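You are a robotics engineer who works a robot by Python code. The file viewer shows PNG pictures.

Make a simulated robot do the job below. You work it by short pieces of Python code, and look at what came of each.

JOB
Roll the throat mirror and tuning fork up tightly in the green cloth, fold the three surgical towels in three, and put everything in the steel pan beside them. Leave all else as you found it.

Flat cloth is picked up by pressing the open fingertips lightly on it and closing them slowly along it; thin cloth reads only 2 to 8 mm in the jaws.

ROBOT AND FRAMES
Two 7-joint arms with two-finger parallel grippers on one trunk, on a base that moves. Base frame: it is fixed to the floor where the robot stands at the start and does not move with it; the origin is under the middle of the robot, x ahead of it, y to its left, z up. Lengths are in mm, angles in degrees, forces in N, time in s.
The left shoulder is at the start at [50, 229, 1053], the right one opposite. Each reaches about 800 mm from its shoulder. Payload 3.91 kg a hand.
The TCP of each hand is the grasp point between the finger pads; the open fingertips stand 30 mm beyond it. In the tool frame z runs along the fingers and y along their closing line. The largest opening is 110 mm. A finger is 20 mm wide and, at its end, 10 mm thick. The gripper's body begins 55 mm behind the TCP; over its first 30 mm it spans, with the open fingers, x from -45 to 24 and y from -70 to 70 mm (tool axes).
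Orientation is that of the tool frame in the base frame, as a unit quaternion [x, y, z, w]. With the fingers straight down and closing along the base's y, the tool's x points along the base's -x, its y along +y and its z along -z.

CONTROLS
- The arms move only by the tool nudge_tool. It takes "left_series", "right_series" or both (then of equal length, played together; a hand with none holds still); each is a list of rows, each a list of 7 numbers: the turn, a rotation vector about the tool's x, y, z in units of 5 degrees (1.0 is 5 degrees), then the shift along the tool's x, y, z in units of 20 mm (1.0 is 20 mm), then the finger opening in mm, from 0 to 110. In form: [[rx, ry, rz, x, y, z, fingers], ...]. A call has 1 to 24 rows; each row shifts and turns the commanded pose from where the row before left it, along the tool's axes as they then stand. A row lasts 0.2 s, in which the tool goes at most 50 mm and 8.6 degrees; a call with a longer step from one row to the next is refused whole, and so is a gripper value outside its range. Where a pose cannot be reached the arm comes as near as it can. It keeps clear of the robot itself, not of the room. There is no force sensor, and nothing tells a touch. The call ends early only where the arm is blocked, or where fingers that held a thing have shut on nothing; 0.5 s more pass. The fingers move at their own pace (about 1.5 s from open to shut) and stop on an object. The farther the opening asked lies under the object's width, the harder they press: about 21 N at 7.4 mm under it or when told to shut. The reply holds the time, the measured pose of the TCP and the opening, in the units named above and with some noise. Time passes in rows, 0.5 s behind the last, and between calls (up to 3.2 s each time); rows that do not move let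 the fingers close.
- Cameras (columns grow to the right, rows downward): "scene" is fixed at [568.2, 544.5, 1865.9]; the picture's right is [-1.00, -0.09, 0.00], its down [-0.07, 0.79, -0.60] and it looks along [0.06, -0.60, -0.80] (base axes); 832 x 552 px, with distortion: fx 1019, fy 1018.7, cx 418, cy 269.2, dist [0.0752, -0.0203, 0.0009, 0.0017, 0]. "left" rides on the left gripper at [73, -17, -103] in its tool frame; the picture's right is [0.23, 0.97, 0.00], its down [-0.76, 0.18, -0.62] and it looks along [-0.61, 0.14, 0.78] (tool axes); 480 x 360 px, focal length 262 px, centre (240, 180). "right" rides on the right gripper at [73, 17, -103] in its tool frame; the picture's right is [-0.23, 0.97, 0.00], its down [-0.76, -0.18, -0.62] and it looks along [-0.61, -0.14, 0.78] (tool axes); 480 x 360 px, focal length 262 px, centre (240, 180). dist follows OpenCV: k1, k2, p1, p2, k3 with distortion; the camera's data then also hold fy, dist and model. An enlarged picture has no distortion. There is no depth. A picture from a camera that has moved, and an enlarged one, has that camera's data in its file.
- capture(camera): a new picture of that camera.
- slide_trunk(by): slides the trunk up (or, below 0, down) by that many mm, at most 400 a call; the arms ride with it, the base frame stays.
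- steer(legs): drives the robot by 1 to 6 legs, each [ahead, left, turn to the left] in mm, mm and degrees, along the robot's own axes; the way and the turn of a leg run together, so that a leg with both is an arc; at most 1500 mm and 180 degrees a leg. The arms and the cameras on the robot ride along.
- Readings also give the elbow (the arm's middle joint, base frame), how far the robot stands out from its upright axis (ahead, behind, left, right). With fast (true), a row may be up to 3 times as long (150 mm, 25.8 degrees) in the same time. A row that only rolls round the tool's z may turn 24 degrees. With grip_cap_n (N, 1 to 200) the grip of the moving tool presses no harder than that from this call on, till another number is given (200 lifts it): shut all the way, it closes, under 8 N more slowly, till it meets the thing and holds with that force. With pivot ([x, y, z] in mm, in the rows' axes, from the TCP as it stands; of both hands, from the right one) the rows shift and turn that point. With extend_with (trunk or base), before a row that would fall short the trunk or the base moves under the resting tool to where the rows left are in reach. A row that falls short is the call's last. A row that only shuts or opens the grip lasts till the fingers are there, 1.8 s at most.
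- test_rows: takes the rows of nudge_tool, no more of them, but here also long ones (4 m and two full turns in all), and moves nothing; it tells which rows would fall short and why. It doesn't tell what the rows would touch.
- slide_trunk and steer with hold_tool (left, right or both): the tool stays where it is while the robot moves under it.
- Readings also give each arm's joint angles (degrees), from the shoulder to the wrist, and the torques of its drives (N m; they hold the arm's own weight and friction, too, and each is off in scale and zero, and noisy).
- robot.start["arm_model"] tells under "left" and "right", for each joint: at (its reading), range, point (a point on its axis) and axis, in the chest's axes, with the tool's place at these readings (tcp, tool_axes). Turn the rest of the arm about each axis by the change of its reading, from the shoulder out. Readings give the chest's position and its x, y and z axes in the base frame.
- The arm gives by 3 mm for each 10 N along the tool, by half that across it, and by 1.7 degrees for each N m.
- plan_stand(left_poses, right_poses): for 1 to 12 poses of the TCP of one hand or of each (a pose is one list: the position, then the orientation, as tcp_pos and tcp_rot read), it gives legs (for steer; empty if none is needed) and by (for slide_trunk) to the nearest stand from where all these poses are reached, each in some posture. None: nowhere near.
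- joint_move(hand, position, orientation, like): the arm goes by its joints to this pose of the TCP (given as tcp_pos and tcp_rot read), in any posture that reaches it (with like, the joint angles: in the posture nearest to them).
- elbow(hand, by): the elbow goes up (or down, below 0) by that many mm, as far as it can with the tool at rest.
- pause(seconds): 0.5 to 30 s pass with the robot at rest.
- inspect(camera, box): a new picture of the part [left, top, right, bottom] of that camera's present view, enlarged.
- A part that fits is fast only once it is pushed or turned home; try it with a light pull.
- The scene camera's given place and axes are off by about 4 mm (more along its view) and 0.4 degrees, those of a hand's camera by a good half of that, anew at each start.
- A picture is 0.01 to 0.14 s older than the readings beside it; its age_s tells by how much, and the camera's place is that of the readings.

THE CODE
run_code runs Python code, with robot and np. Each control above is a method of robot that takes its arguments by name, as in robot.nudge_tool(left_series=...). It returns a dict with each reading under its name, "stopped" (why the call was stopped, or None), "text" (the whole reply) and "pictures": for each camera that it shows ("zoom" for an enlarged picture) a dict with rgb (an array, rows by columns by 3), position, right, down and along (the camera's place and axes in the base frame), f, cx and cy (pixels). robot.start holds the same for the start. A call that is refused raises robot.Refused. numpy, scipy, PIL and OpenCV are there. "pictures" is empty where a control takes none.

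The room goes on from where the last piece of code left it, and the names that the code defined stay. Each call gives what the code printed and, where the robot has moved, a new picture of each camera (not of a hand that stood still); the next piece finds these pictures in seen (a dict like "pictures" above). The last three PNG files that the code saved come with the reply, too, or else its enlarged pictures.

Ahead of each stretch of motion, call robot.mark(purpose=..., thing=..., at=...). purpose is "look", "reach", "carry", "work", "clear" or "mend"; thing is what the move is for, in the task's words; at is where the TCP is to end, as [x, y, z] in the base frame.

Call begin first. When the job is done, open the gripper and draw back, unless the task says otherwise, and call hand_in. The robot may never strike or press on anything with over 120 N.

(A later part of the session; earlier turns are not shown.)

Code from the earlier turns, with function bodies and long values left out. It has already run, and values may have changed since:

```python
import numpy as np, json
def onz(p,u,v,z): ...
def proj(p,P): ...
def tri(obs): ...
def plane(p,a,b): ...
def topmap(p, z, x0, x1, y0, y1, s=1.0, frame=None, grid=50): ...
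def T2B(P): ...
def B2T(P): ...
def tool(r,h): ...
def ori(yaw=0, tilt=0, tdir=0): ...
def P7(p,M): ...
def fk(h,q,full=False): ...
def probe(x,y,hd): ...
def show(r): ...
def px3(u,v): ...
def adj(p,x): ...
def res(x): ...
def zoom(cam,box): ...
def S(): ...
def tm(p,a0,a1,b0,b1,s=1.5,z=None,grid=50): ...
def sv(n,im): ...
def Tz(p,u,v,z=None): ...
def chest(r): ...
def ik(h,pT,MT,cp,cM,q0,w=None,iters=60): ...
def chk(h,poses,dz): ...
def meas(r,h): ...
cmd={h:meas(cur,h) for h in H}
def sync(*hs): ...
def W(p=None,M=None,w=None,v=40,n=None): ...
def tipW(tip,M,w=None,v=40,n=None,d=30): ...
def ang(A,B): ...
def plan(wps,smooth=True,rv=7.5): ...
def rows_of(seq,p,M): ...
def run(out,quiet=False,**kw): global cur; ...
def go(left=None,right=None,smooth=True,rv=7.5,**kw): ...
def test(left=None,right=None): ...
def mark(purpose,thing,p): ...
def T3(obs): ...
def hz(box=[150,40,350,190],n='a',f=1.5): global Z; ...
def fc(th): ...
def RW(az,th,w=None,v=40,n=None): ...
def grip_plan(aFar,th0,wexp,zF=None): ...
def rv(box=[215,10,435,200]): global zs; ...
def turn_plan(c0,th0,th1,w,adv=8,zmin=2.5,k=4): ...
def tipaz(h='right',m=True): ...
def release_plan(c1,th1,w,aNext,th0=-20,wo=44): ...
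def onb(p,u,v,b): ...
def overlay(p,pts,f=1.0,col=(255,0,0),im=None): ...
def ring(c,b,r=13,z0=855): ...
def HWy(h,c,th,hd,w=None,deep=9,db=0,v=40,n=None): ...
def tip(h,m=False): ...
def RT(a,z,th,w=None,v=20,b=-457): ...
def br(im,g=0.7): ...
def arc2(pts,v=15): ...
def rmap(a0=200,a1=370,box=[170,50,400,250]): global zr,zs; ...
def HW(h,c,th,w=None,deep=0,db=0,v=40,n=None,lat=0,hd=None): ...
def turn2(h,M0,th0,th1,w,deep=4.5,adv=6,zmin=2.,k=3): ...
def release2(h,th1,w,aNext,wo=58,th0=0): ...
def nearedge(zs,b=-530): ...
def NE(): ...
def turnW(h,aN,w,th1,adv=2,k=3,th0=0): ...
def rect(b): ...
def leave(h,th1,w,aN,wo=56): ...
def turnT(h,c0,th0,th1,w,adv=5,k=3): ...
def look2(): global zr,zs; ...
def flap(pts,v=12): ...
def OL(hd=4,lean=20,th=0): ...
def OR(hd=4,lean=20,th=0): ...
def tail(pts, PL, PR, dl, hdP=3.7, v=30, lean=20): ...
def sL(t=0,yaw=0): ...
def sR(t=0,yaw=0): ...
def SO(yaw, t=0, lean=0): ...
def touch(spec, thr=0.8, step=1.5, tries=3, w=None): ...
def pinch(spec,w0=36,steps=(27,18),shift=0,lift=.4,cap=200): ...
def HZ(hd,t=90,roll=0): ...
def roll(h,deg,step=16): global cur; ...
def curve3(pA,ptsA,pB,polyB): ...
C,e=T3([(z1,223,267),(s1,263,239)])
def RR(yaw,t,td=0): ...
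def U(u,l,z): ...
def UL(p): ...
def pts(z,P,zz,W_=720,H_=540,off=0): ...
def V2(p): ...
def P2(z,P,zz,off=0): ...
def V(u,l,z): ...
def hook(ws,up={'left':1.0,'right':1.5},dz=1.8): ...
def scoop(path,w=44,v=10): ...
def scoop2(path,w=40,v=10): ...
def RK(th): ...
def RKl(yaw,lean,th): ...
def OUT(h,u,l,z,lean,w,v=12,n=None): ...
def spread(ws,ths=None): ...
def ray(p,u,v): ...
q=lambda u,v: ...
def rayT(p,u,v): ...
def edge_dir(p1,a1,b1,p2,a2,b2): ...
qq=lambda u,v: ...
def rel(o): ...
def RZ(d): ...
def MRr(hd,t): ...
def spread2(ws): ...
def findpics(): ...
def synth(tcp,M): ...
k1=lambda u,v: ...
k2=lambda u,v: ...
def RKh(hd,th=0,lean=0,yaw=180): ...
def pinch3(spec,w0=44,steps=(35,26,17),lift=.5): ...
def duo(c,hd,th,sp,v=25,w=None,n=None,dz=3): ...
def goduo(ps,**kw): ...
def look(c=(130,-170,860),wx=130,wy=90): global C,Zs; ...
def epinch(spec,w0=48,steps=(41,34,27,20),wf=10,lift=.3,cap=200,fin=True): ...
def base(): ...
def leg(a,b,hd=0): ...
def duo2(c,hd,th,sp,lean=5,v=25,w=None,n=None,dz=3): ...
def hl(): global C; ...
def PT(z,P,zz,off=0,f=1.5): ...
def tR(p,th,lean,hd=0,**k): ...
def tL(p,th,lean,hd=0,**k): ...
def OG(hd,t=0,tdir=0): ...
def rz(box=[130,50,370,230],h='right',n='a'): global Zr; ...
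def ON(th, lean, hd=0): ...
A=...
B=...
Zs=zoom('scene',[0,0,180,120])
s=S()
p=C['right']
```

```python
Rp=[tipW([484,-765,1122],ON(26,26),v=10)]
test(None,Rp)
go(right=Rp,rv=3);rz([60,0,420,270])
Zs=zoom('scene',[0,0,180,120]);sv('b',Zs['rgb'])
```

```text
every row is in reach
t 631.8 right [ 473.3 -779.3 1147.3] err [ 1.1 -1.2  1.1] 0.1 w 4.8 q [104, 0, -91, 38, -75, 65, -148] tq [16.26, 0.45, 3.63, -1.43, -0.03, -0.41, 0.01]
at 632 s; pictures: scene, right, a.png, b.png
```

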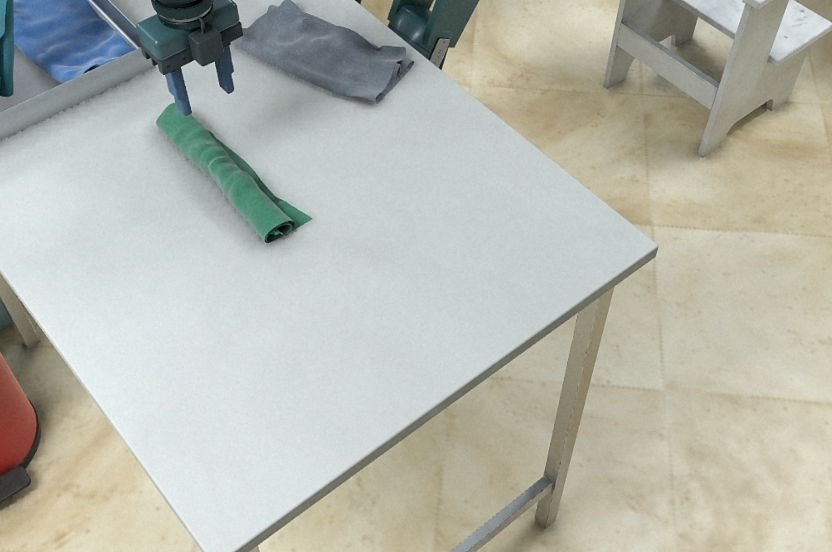

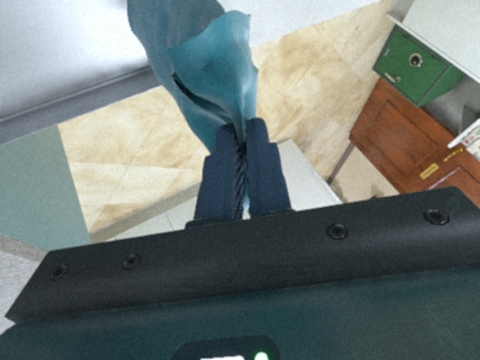

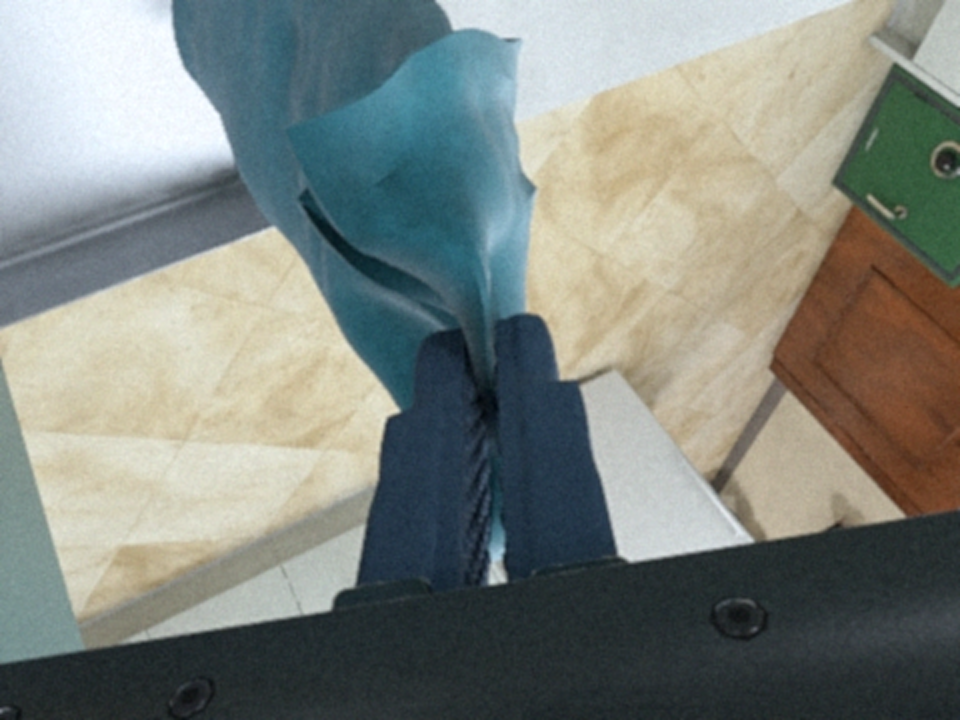

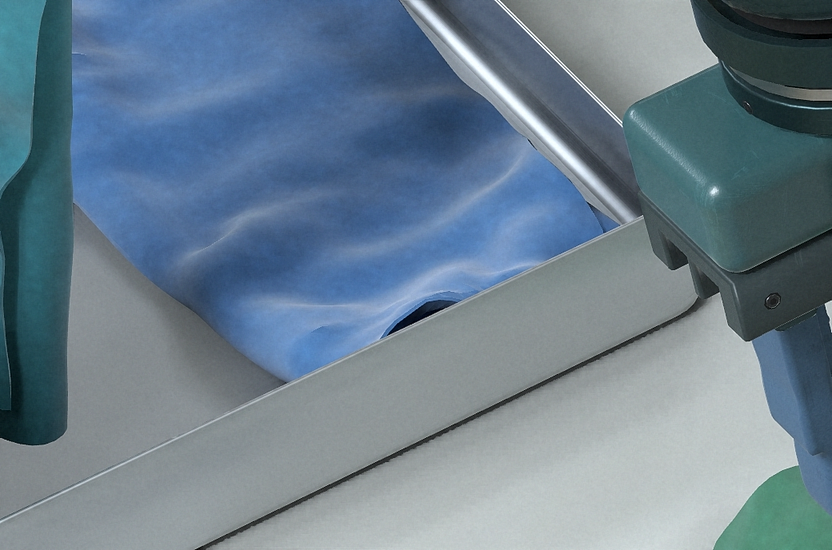

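```python
cur=robot.pause(seconds=.5)
Zs=zoom('scene',[0,0,180,120]);sv('b',Zs['rgb'])
for zz in (860,875,890,905): print(zz,[Tz(Zs,u,v,zz).round(0).tolist() for u,v in [(45,443),(66,432),(8,408)]])
o,d=rayT(Zs,72,5);print([(o+d*(b-o[1])/d[1]).round(0).tolist() for b in (-730,-750,-770,-790)])
p=robot.capture(camera='right')['pictures']['right']
for zz in (870,900,930): print(zz,[Tz(p,u,v,zz).round(0).tolist() for u,v in [(127,3),(130,28),(143,45),(222,5)]])
```

```text
860 [[507.0, -779.0, 860.0], [500.0, -780.0, 860.0], [509.0, -801.0, 860.0]]
875 [[511.0, -761.0, 875.0], [504.0, -762.0, 875.0], [513.0, -783.0, 875.0]]
890 [[515.0, -743.0, 890.0], [508.0, -744.0, 890.0], [516.0, -765.0, 890.0]]
905 [[519.0, -725.0, 905.0], [512.0, -726.0, 905.0], [520.0, -746.0, 905.0]]
[[464.0, -730.0, 1035.0], [458.0, -750.0, 1020.0], [453.0, -770.0, 1006.0], [448.0, -790.0, 991.0]]
870 [[525.0, -770.0, 870.0], [551.0, -777.0, 870.0], [576.0, -770.0, 870.0], [558.0, -655.0, 870.0]]
900 [[510.0, -774.0, 900.0], [534.0, -780.0, 900.0], [557.0, -773.0, 900.0], [541.0, -668.0, 900.0]]
930 [[496.0, -777.0, 930.0], [517.0, -783.0, 930.0], [538.0, -777.0, 930.0], [523.0, -682.0, 930.0]]
at 635 s; pictures: scene, b.png
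```

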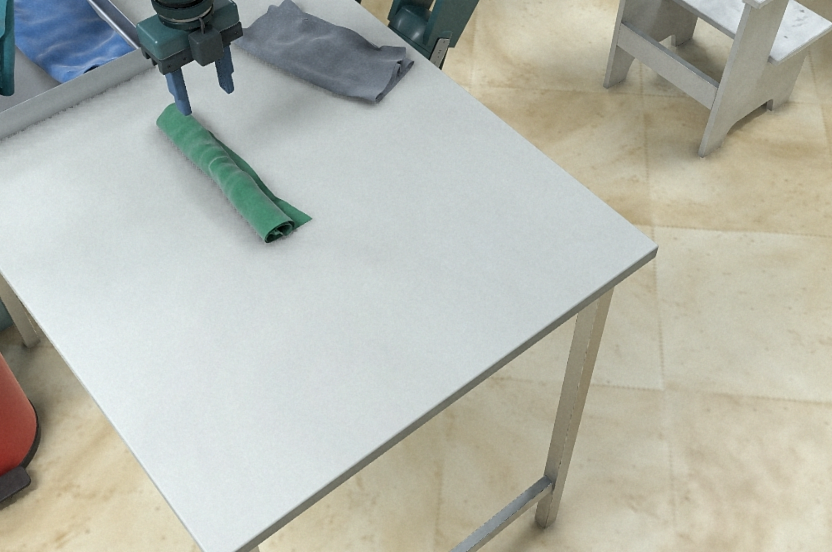

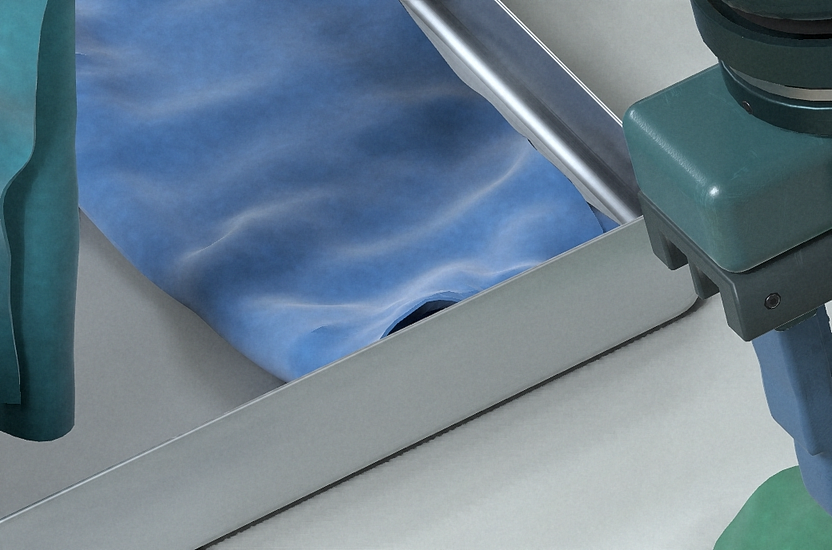

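```python
B=[tipW([485,-775,1102],ON(26,26),v=12),tipW([489,-815,1074],ON(25,26),v=18),tipW([499,-877,1020],ON(24,25),v=22),tipW([510,-938,955],ON(24,22),v=22),tipW([520,-985,900],ON(25,19),v=16)]
test(None,B+[tipW([524,-1005,872],ON(26,15))])
go(right=B);rz([60,0,420,270]);hl()
Zs=zoom('scene',[0,0,180,120]);sv('b',Zs['rgb'])
```

```text
every row is in reach
t 638.8 right [ 507.6 -995.6  926.1] err [-0.5 -0.8  0.4] 0.5 w 4.7 q [84, 22, -95, 45, -78, 52, -166] tq [16.61, -0.05, 3.93, -0.57, -0.1, -0.32, 0.04]
at 639 s; pictures: scene, right, a.png, h.png, b.png
```

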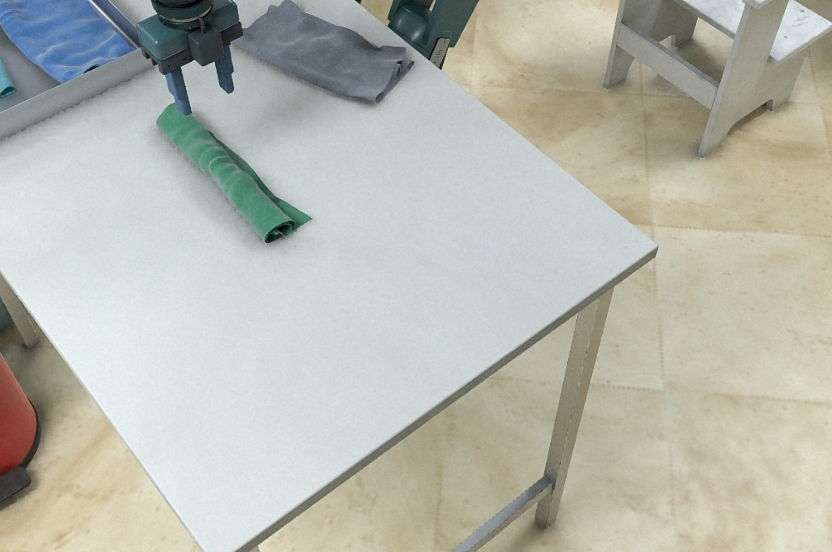

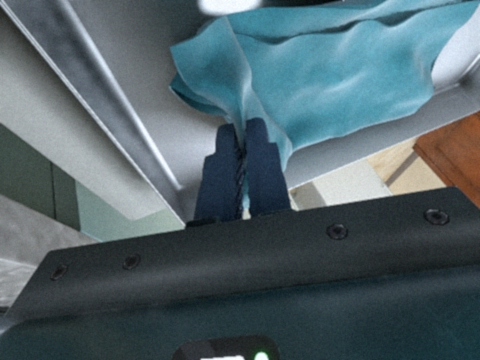

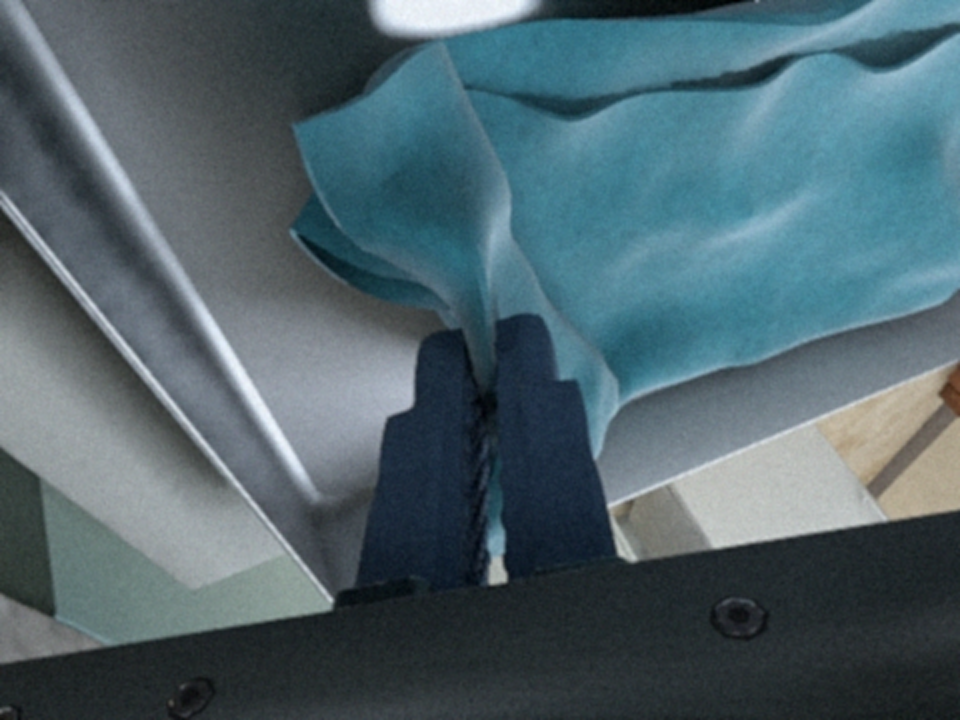

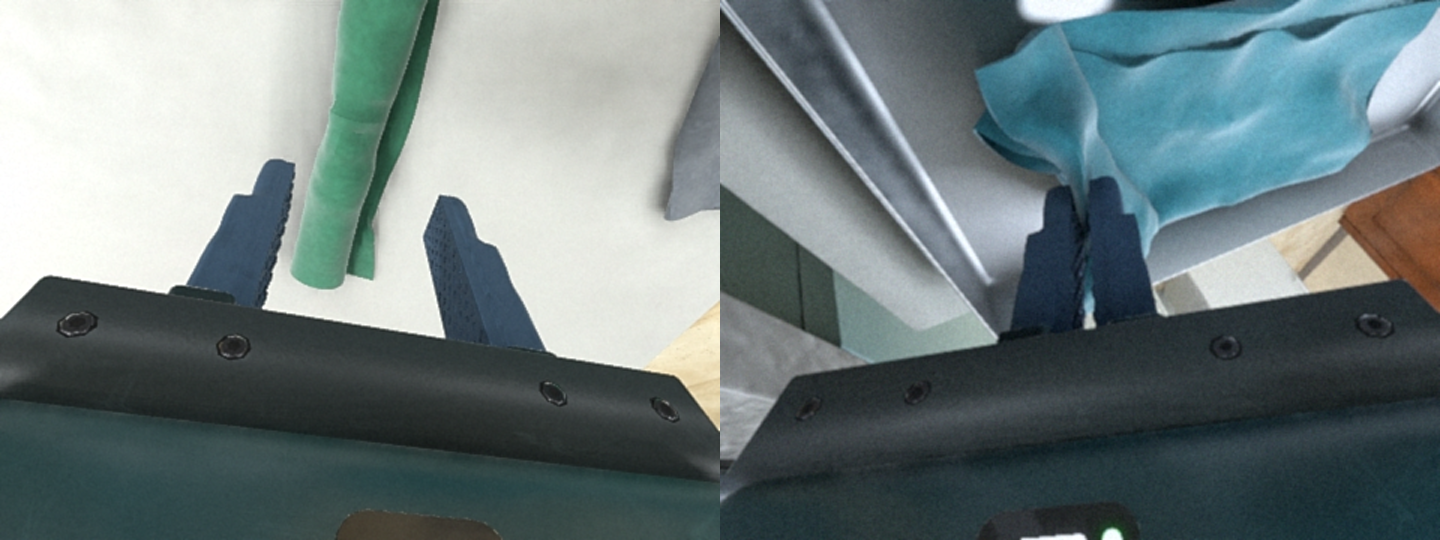

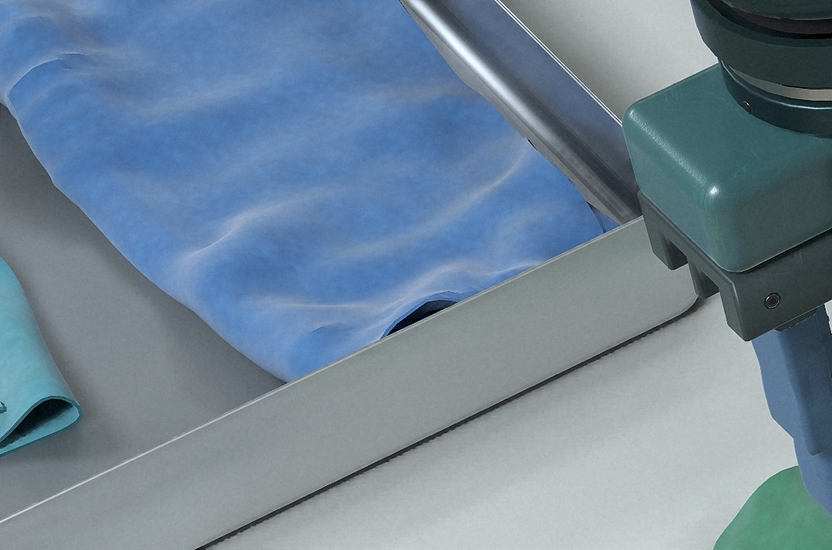

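```python
print(PT(C['right'],[(1435,8),(1400,50),(1368,110),(1365,150),(1260,192),(1165,222),(1270,32),(1130,62),(1200,12),(1080,20)],862,720))
print([Tz(Zs,u,v,zz).round(0).tolist() for u,v,zz in [(80,415,860),(2,450,857),(3,262,862)]])
print('rim',PT(C['right'],[(722,5),(995,335),(1170,278),(1435,168)],897,720))
```

```text
[(524.0, -776.0), (544.0, -781.0), (586.0, -773.0), (635.0, -743.0), (634.0, -835.0), (623.0, -914.0), (504.0, -879.0), (495.0, -945.0), (485.0, -917.0), (474.0, -964.0)]
[[493.0, -784.0, 860.0], [518.0, -789.0, 857.0], [479.0, -864.0, 862.0]]
rim [(431.0, -1043.0), (608.0, -1043.0), (633.0, -928.0), (637.0, -711.0)]
at 639 s; pictures: none, as the robot has not moved
```

```python
D=[tipW([523,-996,884],ON(26,16),v=10),tipW([524,-998,871],ON(26,15),v=7)]
E=[tipW([524,-995,871],ON(26,15),w=22,n=1),W(n=1),tipW([520,-998,886],ON(25,14),w=24,v=9),tipW([505,-1000,925],ON(22,12),w=28,v=16),tipW([430,-960,1030],ON(8,8,-10),w=44,v=35)]
test(None,D+E)
go(right=D,quiet=True);mark('clear','teal towel',[426,-964,1060]);go(right=E);rz([60,0,420,270]);hl()
Zs=zoom('scene',[0,0,180,120]);sv('b',Zs['rgb'])
```

```text
every row is in reach
t 642.8 right [ 425.  -964.1 1059.6] err [-0.2 -0.7  0.2] 0.1 w 43.6 q [104, 22, -102, 60, -76, 80, -133] tq [15.29, -0.56, 4.72, -1.96, -0.1, -0.09, 0.04]
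at 643 s; pictures: scene, right, a.png, h.png, b.png
```

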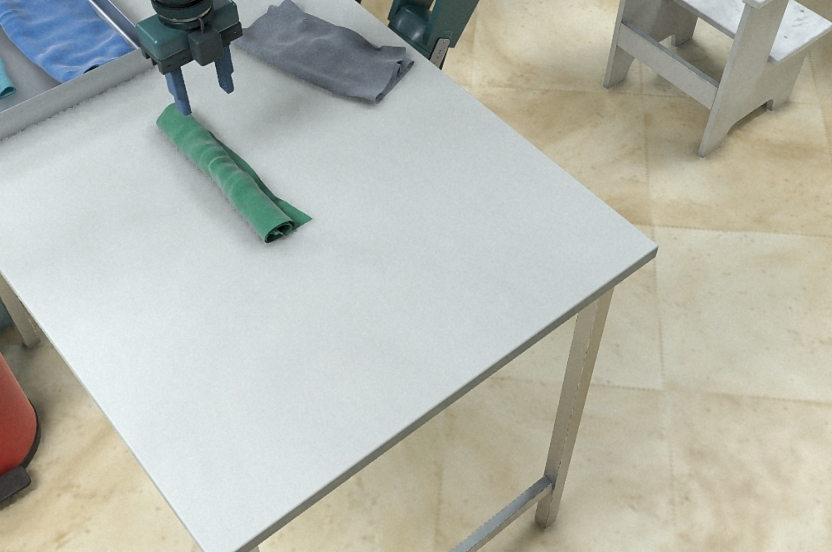

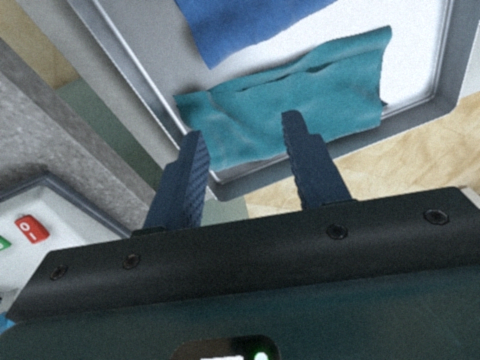

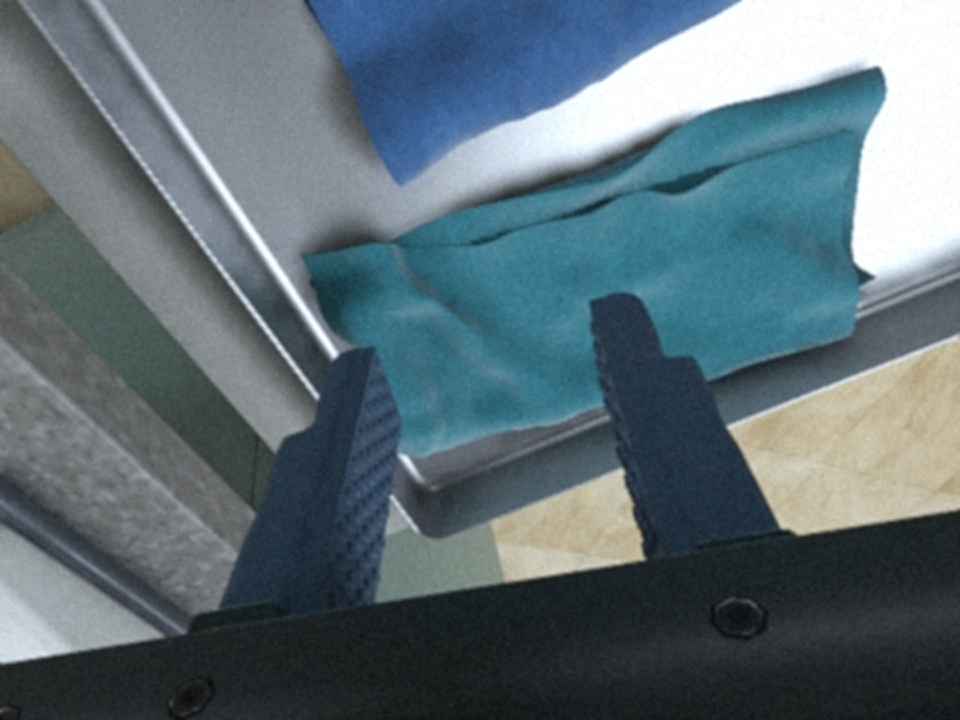

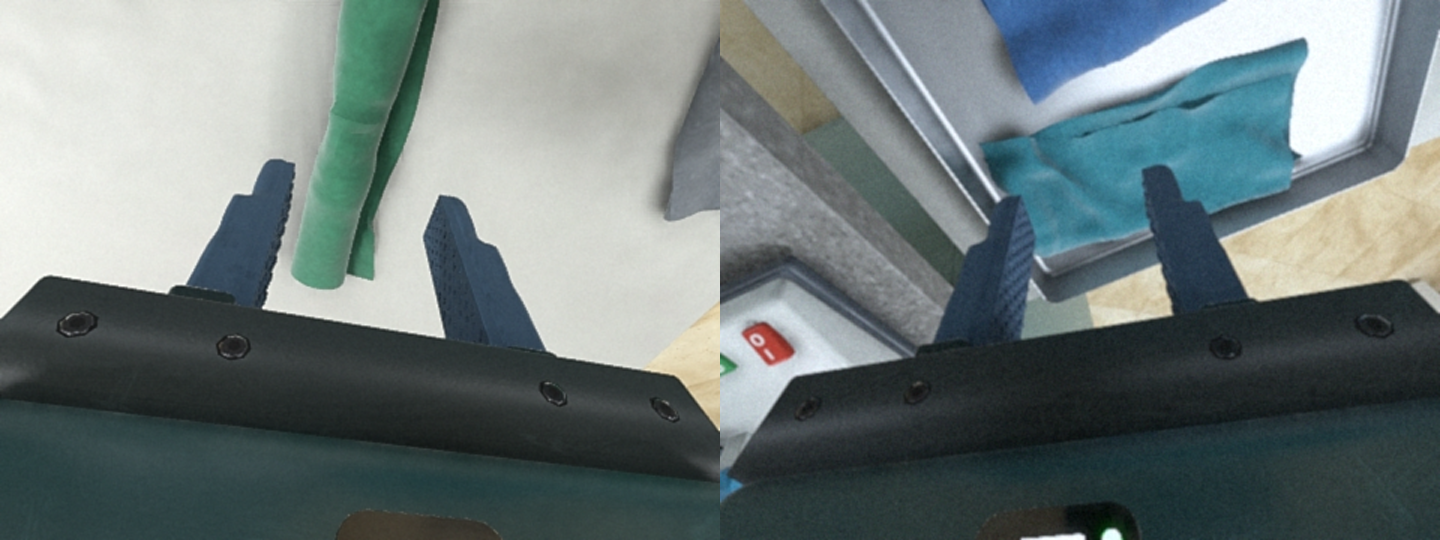

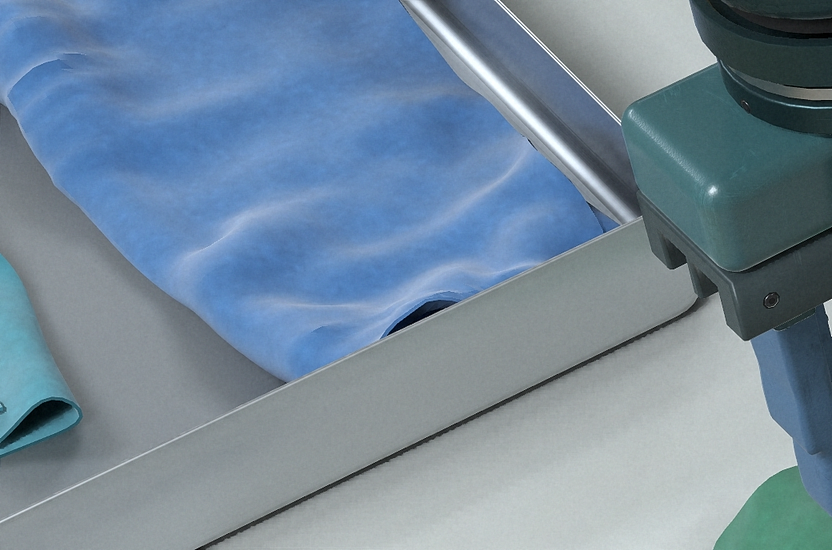

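```python
print('teal',PT(C['right'],[(1303,38),(1290,190),(1300,157),(1040,255),(981,145),(1130,104),(1290,75)],864,720))
print('blue',PT(C['right'],[(1035,100),(982,2),(1220,2)],864,720))
s=S();Zs=zoom('scene',[215,0,425,140]);sv('b',Zs['rgb'])
Rp=[tipW([280,-830,1010],ON(2,4,4),w=48,v=40),tipW([146,-685,905],ON(0,2,16),w=48,v=36)]
test(None,Rp+[tipW([146,-685,853],ON(0,2,16))])
mark('reach','grey towel',[146,-685,935])
go(right=Rp);hl();rz([110,20,390,230])
```

```text
teal [(493.0, -779.0), (633.0, -789.0), (599.0, -780.0), (585.0, -1036.0), (461.0, -1025.0), (482.0, -910.0), (517.0, -789.0)]
blue [(449.0, -973.0), (383.0, -975.0), (445.0, -835.0)]
every row is in reach
t 645.7 right [ 147.1 -685.9  936.7] err [0.8 0.1 1.7] 0.2 w 47.6 q [99, -10, -105, 88, -80, 72, -101] tq [11.78, 1.5, 5.18, -0.99, -0.17, 0.01, 0.05]
at 646 s; pictures: scene, right, b.png, h.png, a.png
```

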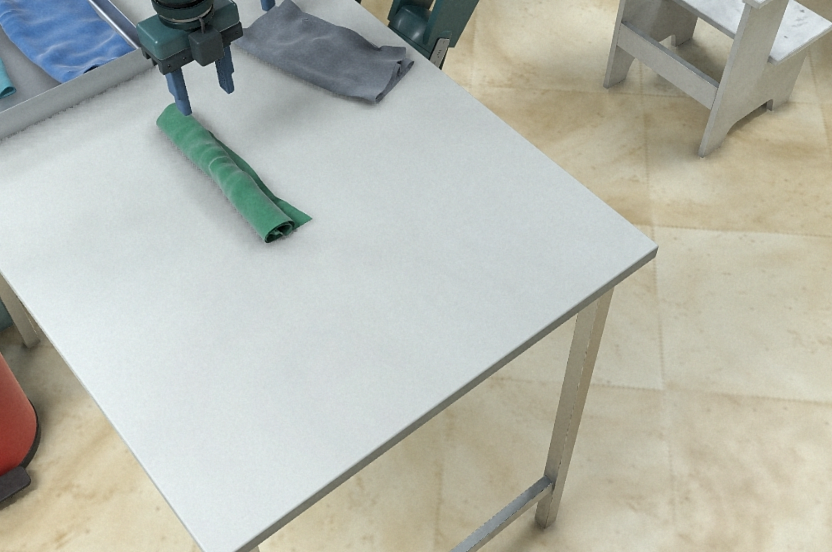

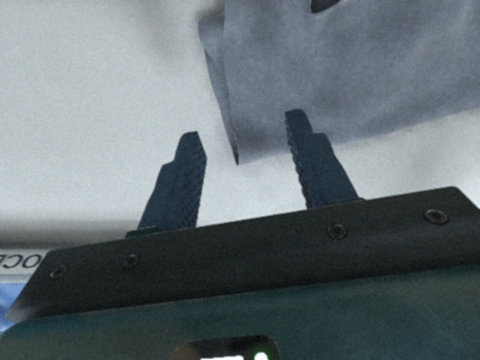

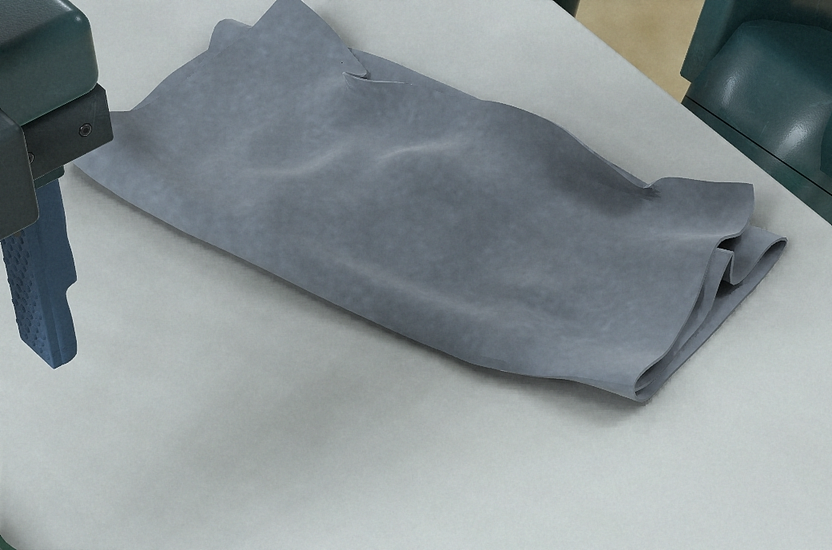

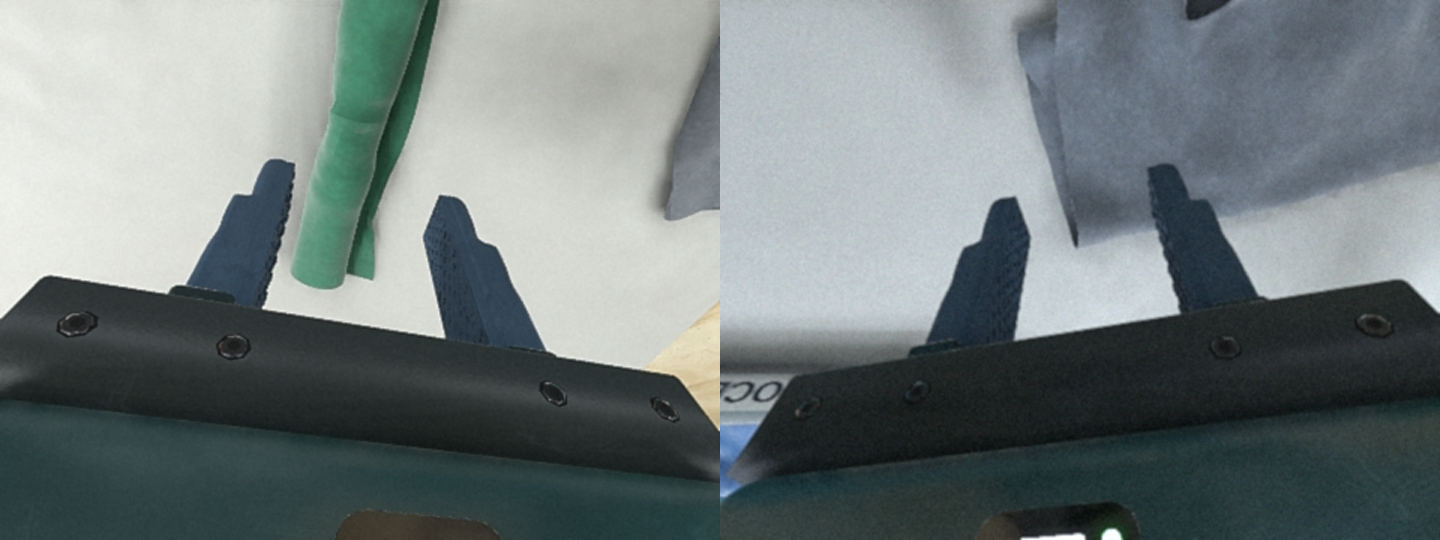

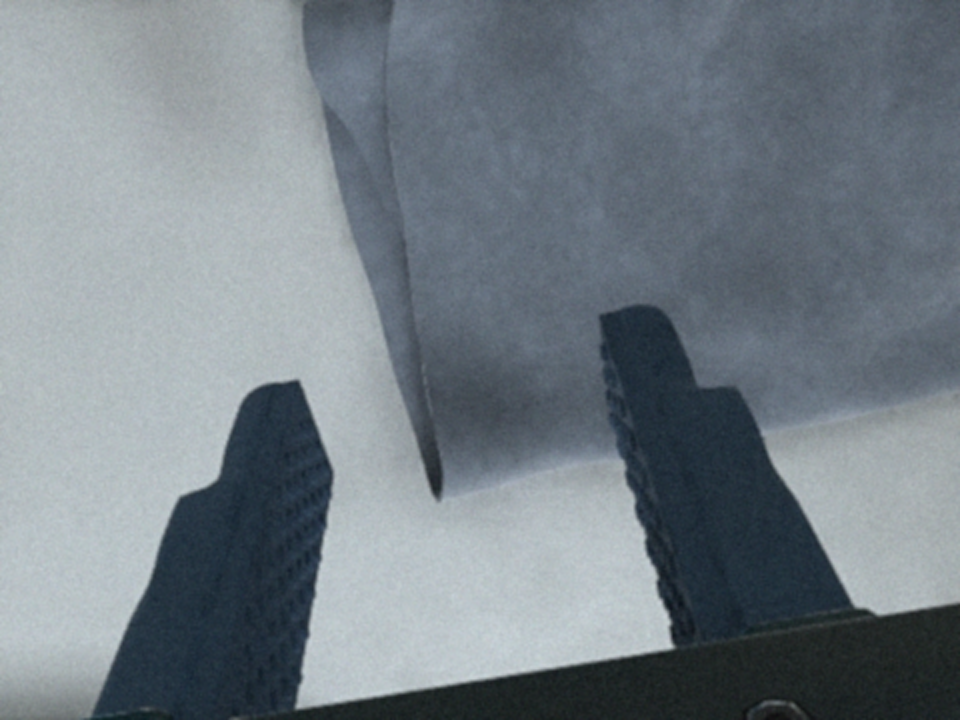

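```python
print('low',PT(C['right'],[(1018,33),(1028,80),(1050,170),(1076,246)],858,720))
print('top',PT(C['right'],[(1057,2),(1055,70),(1068,160),(1078,243),(1250,210),(1435,160)],864,720))
print(tip('right',True))
```

```text
low [(95.0, -709.0), (112.0, -705.0), (152.0, -696.0), (197.0, -681.0)]
top [(84.0, -693.0), (107.0, -694.0), (145.0, -687.0), (191.0, -681.0), (168.0, -592.0), (139.0, -510.0)]
[ 146.72346188 -684.87216469  906.71949185]
at 646 s; pictures: none, as the robot has not moved
```

```python
Mg=ON(0,2,16);ug=np.array([-np.sin(np.radians(16)),np.cos(np.radians(16)),0])
c=np.array([142.0,-677.5,855.5])
go(right=[tipW(c+[0,0,12],Mg,v=18),tipW(c,Mg,v=6)],quiet=True)
e0=(meas(cur,'right')[0]-cmd['right'][0]);print(c[2],e0.round(1),cur['right_joint torques'])
for k in range(4):
    if e0[2]>2.7: break
    c[2]-=1.6
    go(right=[tipW(c,Mg,n=1)],quiet=True)
    e0=(meas(cur,'right')[0]-cmd['right'][0]);print(c[2],e0.round(1),cur['right_joint torques'])
rz()
```

```text
855.5 [0.6 0.2 1.5] [11.36, 0.05, 5.06, -0.8, -0.25, -0.03, 0.09]
853.9 [0.8 0.5 2.3] [11.06, -0.16, 4.78, -1.02, -0.2, 0.04, 0.07]
852.3 [0.7 0.5 3.6] [9.79, -0.46, 3.72, -1.02, -0.34, -0.05, 0.1]
at 648 s; pictures: scene, right, a.png
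```

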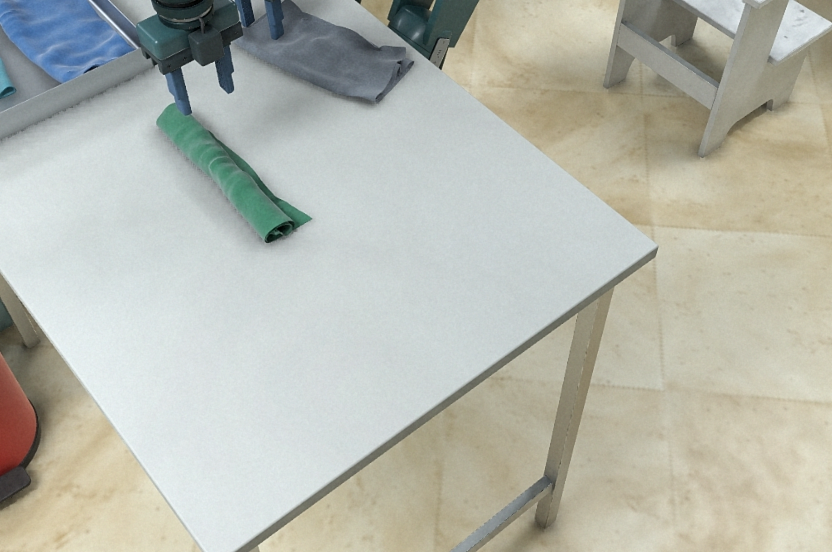

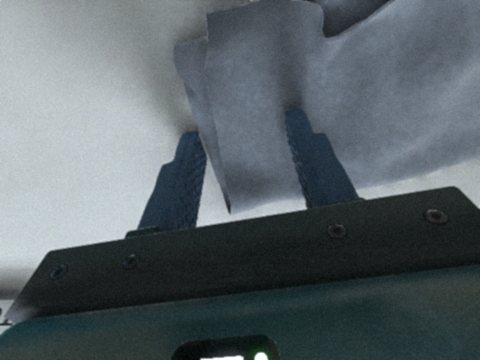

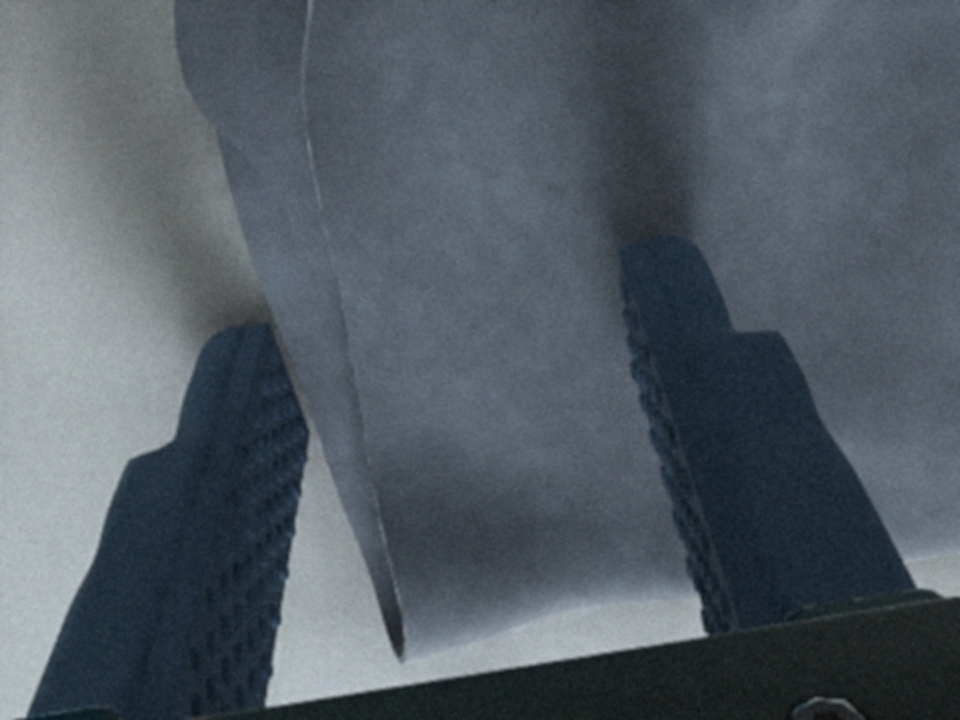

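```python
c[2]+=.4
spec={'right':[list(c),Mg,ug]}
epinch(spec,w0=47.6,steps=(41,34,27,20),wf=11)
print(cur['right_width'],(meas(cur,'right')[0]-cmd['right'][0]).round(1));rz(n='c')
mark('carry','grey towel',tip('right')+ug*6+[0,0,70])
go(right=[tipW(tip('right')+[0,0,14],Mg,v=8),tipW(tip('right')+ug*6+[0,0,42],Mg,v=12)]);rz([110,20,390,230])
Zs=zoom('scene',[215,0,425,140]);sv('b',Zs['rgb'])
```

```text
6.1 [1.1 0.5 3. ]
t 650.9 right [ 136.3 -654.7  926.9] err [0.7 0.4 1.9] 0.5 w 4.9 q [97, -16, -105, 82, -81, 72, -100] tq [11.58, 0.65, 4.92, -0.8, -0.13, 0.07, 0.1]
at 651 s; pictures: scene, right, c.png, a.png, b.png
```

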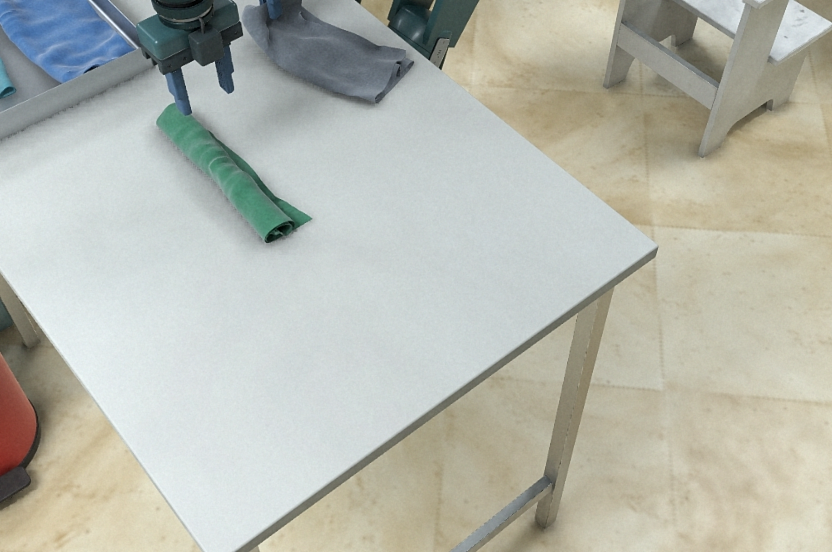

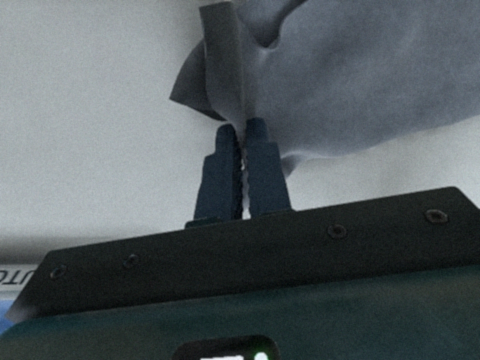

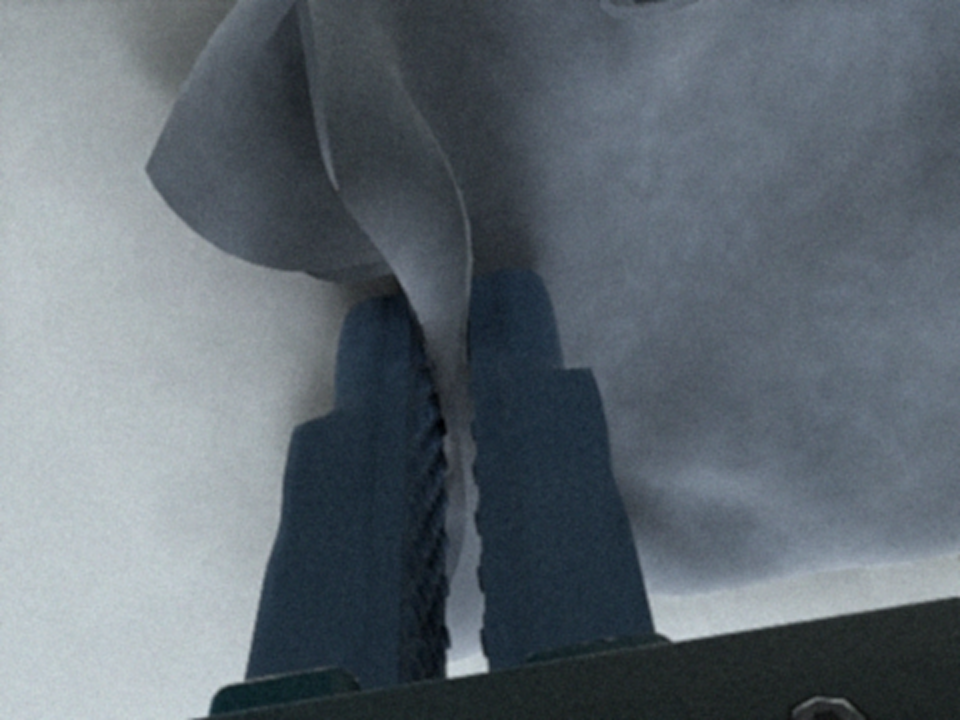

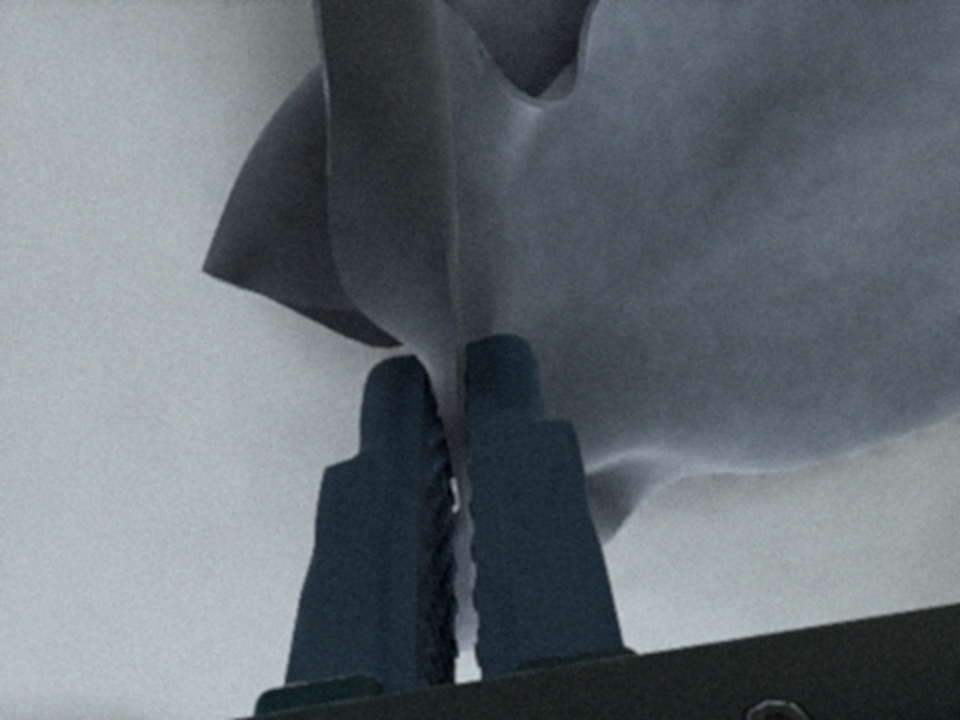

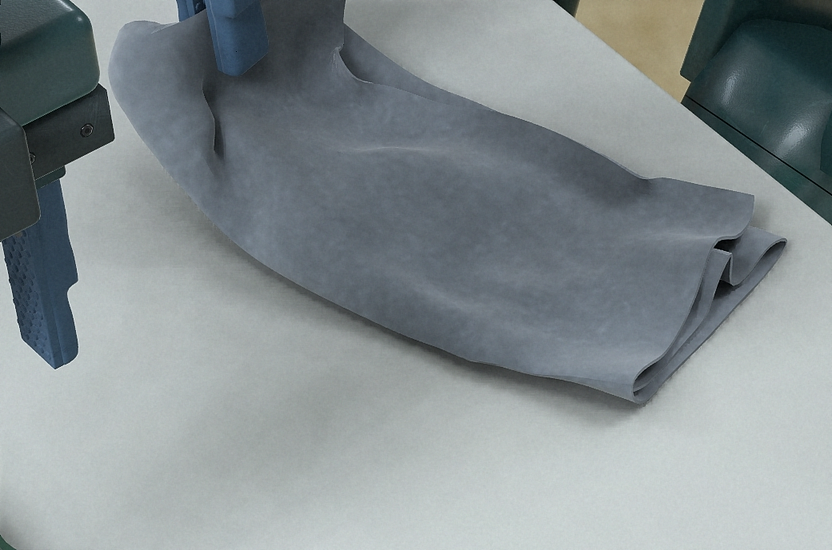

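```python
mark('carry','grey towel',[508,-1000,910])
Rp=[tipW([136,-650,965],ON(0,5,16),v=20),tipW([142,-652,1050],ON(0,8,16),v=22),tipW([165,-668,1120],ON(2,10,14),v=20),tipW([215,-705,1172],ON(4,12,8),v=20)]
test(None,Rp+[tipW([350,-765,1176],ON(14,18,0)),tipW([472,-765,1150],ON(25,26)),tipW([472,-765,1125],ON(24,26))])
go(right=Rp);rz([100,0,400,225])
Zs=zoom('scene',[110,0,320,140]);sv('b',Zs['rgb'])
```

```text
every row is in reach
t 654.9 right [ 215.1 -712.3 1203.1] err [ 1.3 -0.9  1.8] 0.2 w 4.8 q [117, 0, -82, 73, -65, 91, -110] tq [12.44, 2.17, 4.46, -2.55, -0.27, -0.15, 0.1]
at 655 s; pictures: scene, right, a.png, b.png
```

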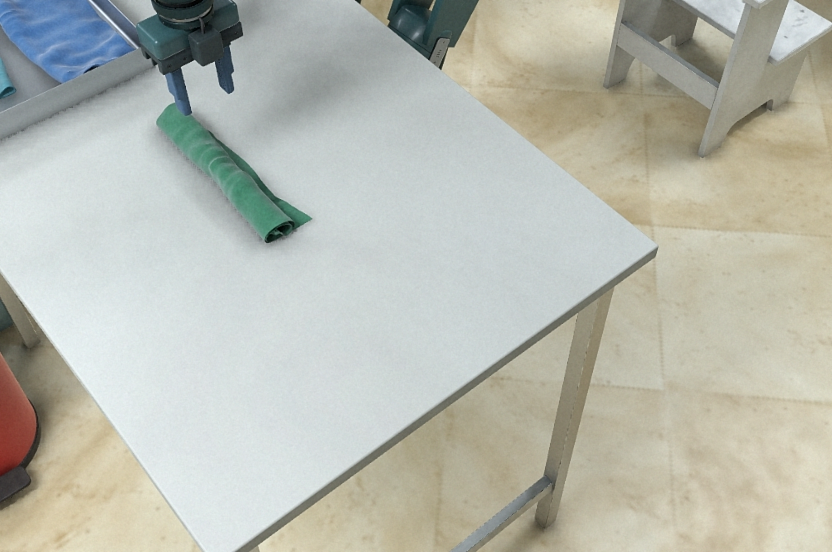

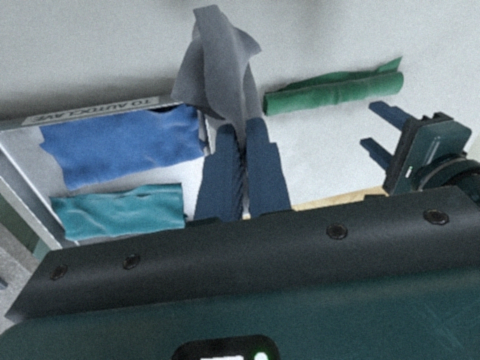

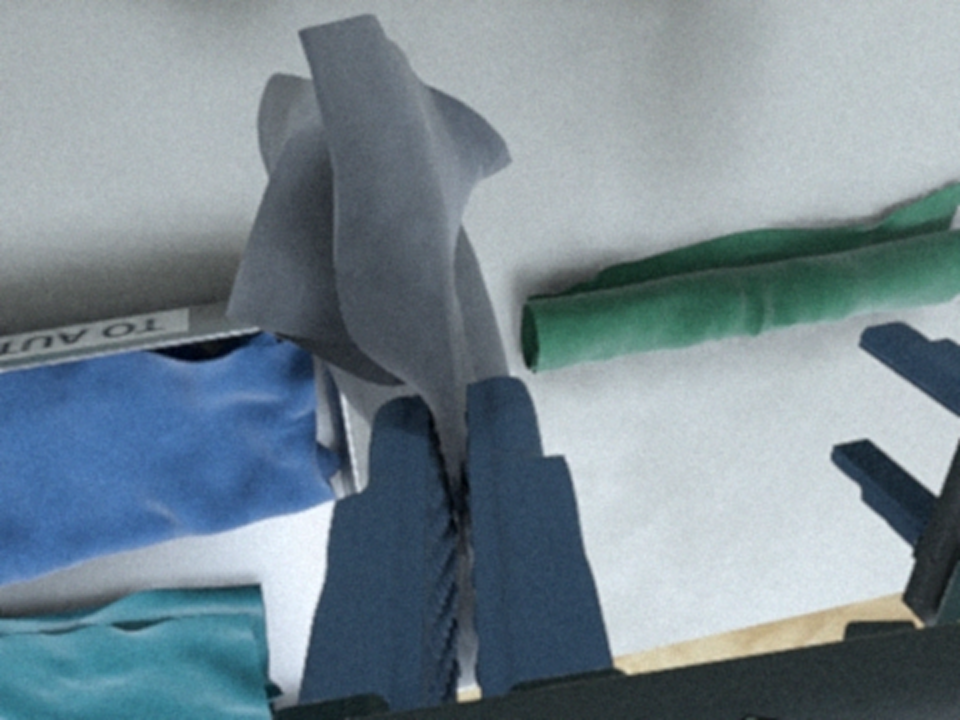

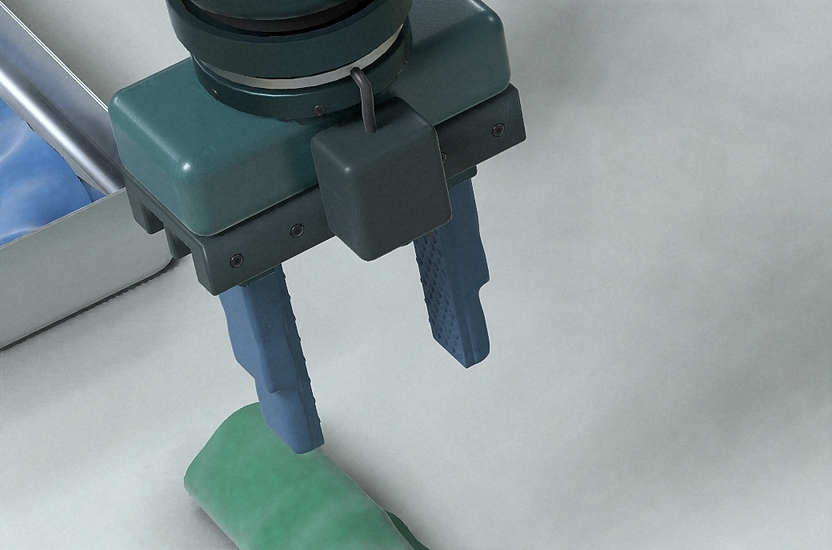

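```python
Rp=[tipW([350,-760,1174],ON(13,18,0),v=24),tipW([455,-760,1152],ON(22,25),v=20),tipW([470,-760,1132],ON(23,26),v=10)]
test(None,Rp)
go(right=Rp);cur=robot.pause(seconds=.6);rz([60,0,420,270])
Zs=zoom('scene',[0,0,180,120]);sv('b',Zs['rgb'])
```

```text
every row is in reach
t 660.8 right [ 459.8 -774.4 1158.7] err [ 0.4 -1.2  1.9] 0.4 w 4.8 q [103, -1, -84, 38, -80, 71, -145] tq [16.51, 0.44, 3.19, -0.59, -0.09, -0.38, 0.03]
at 661 s; pictures: scene, right, a.png, b.png
```

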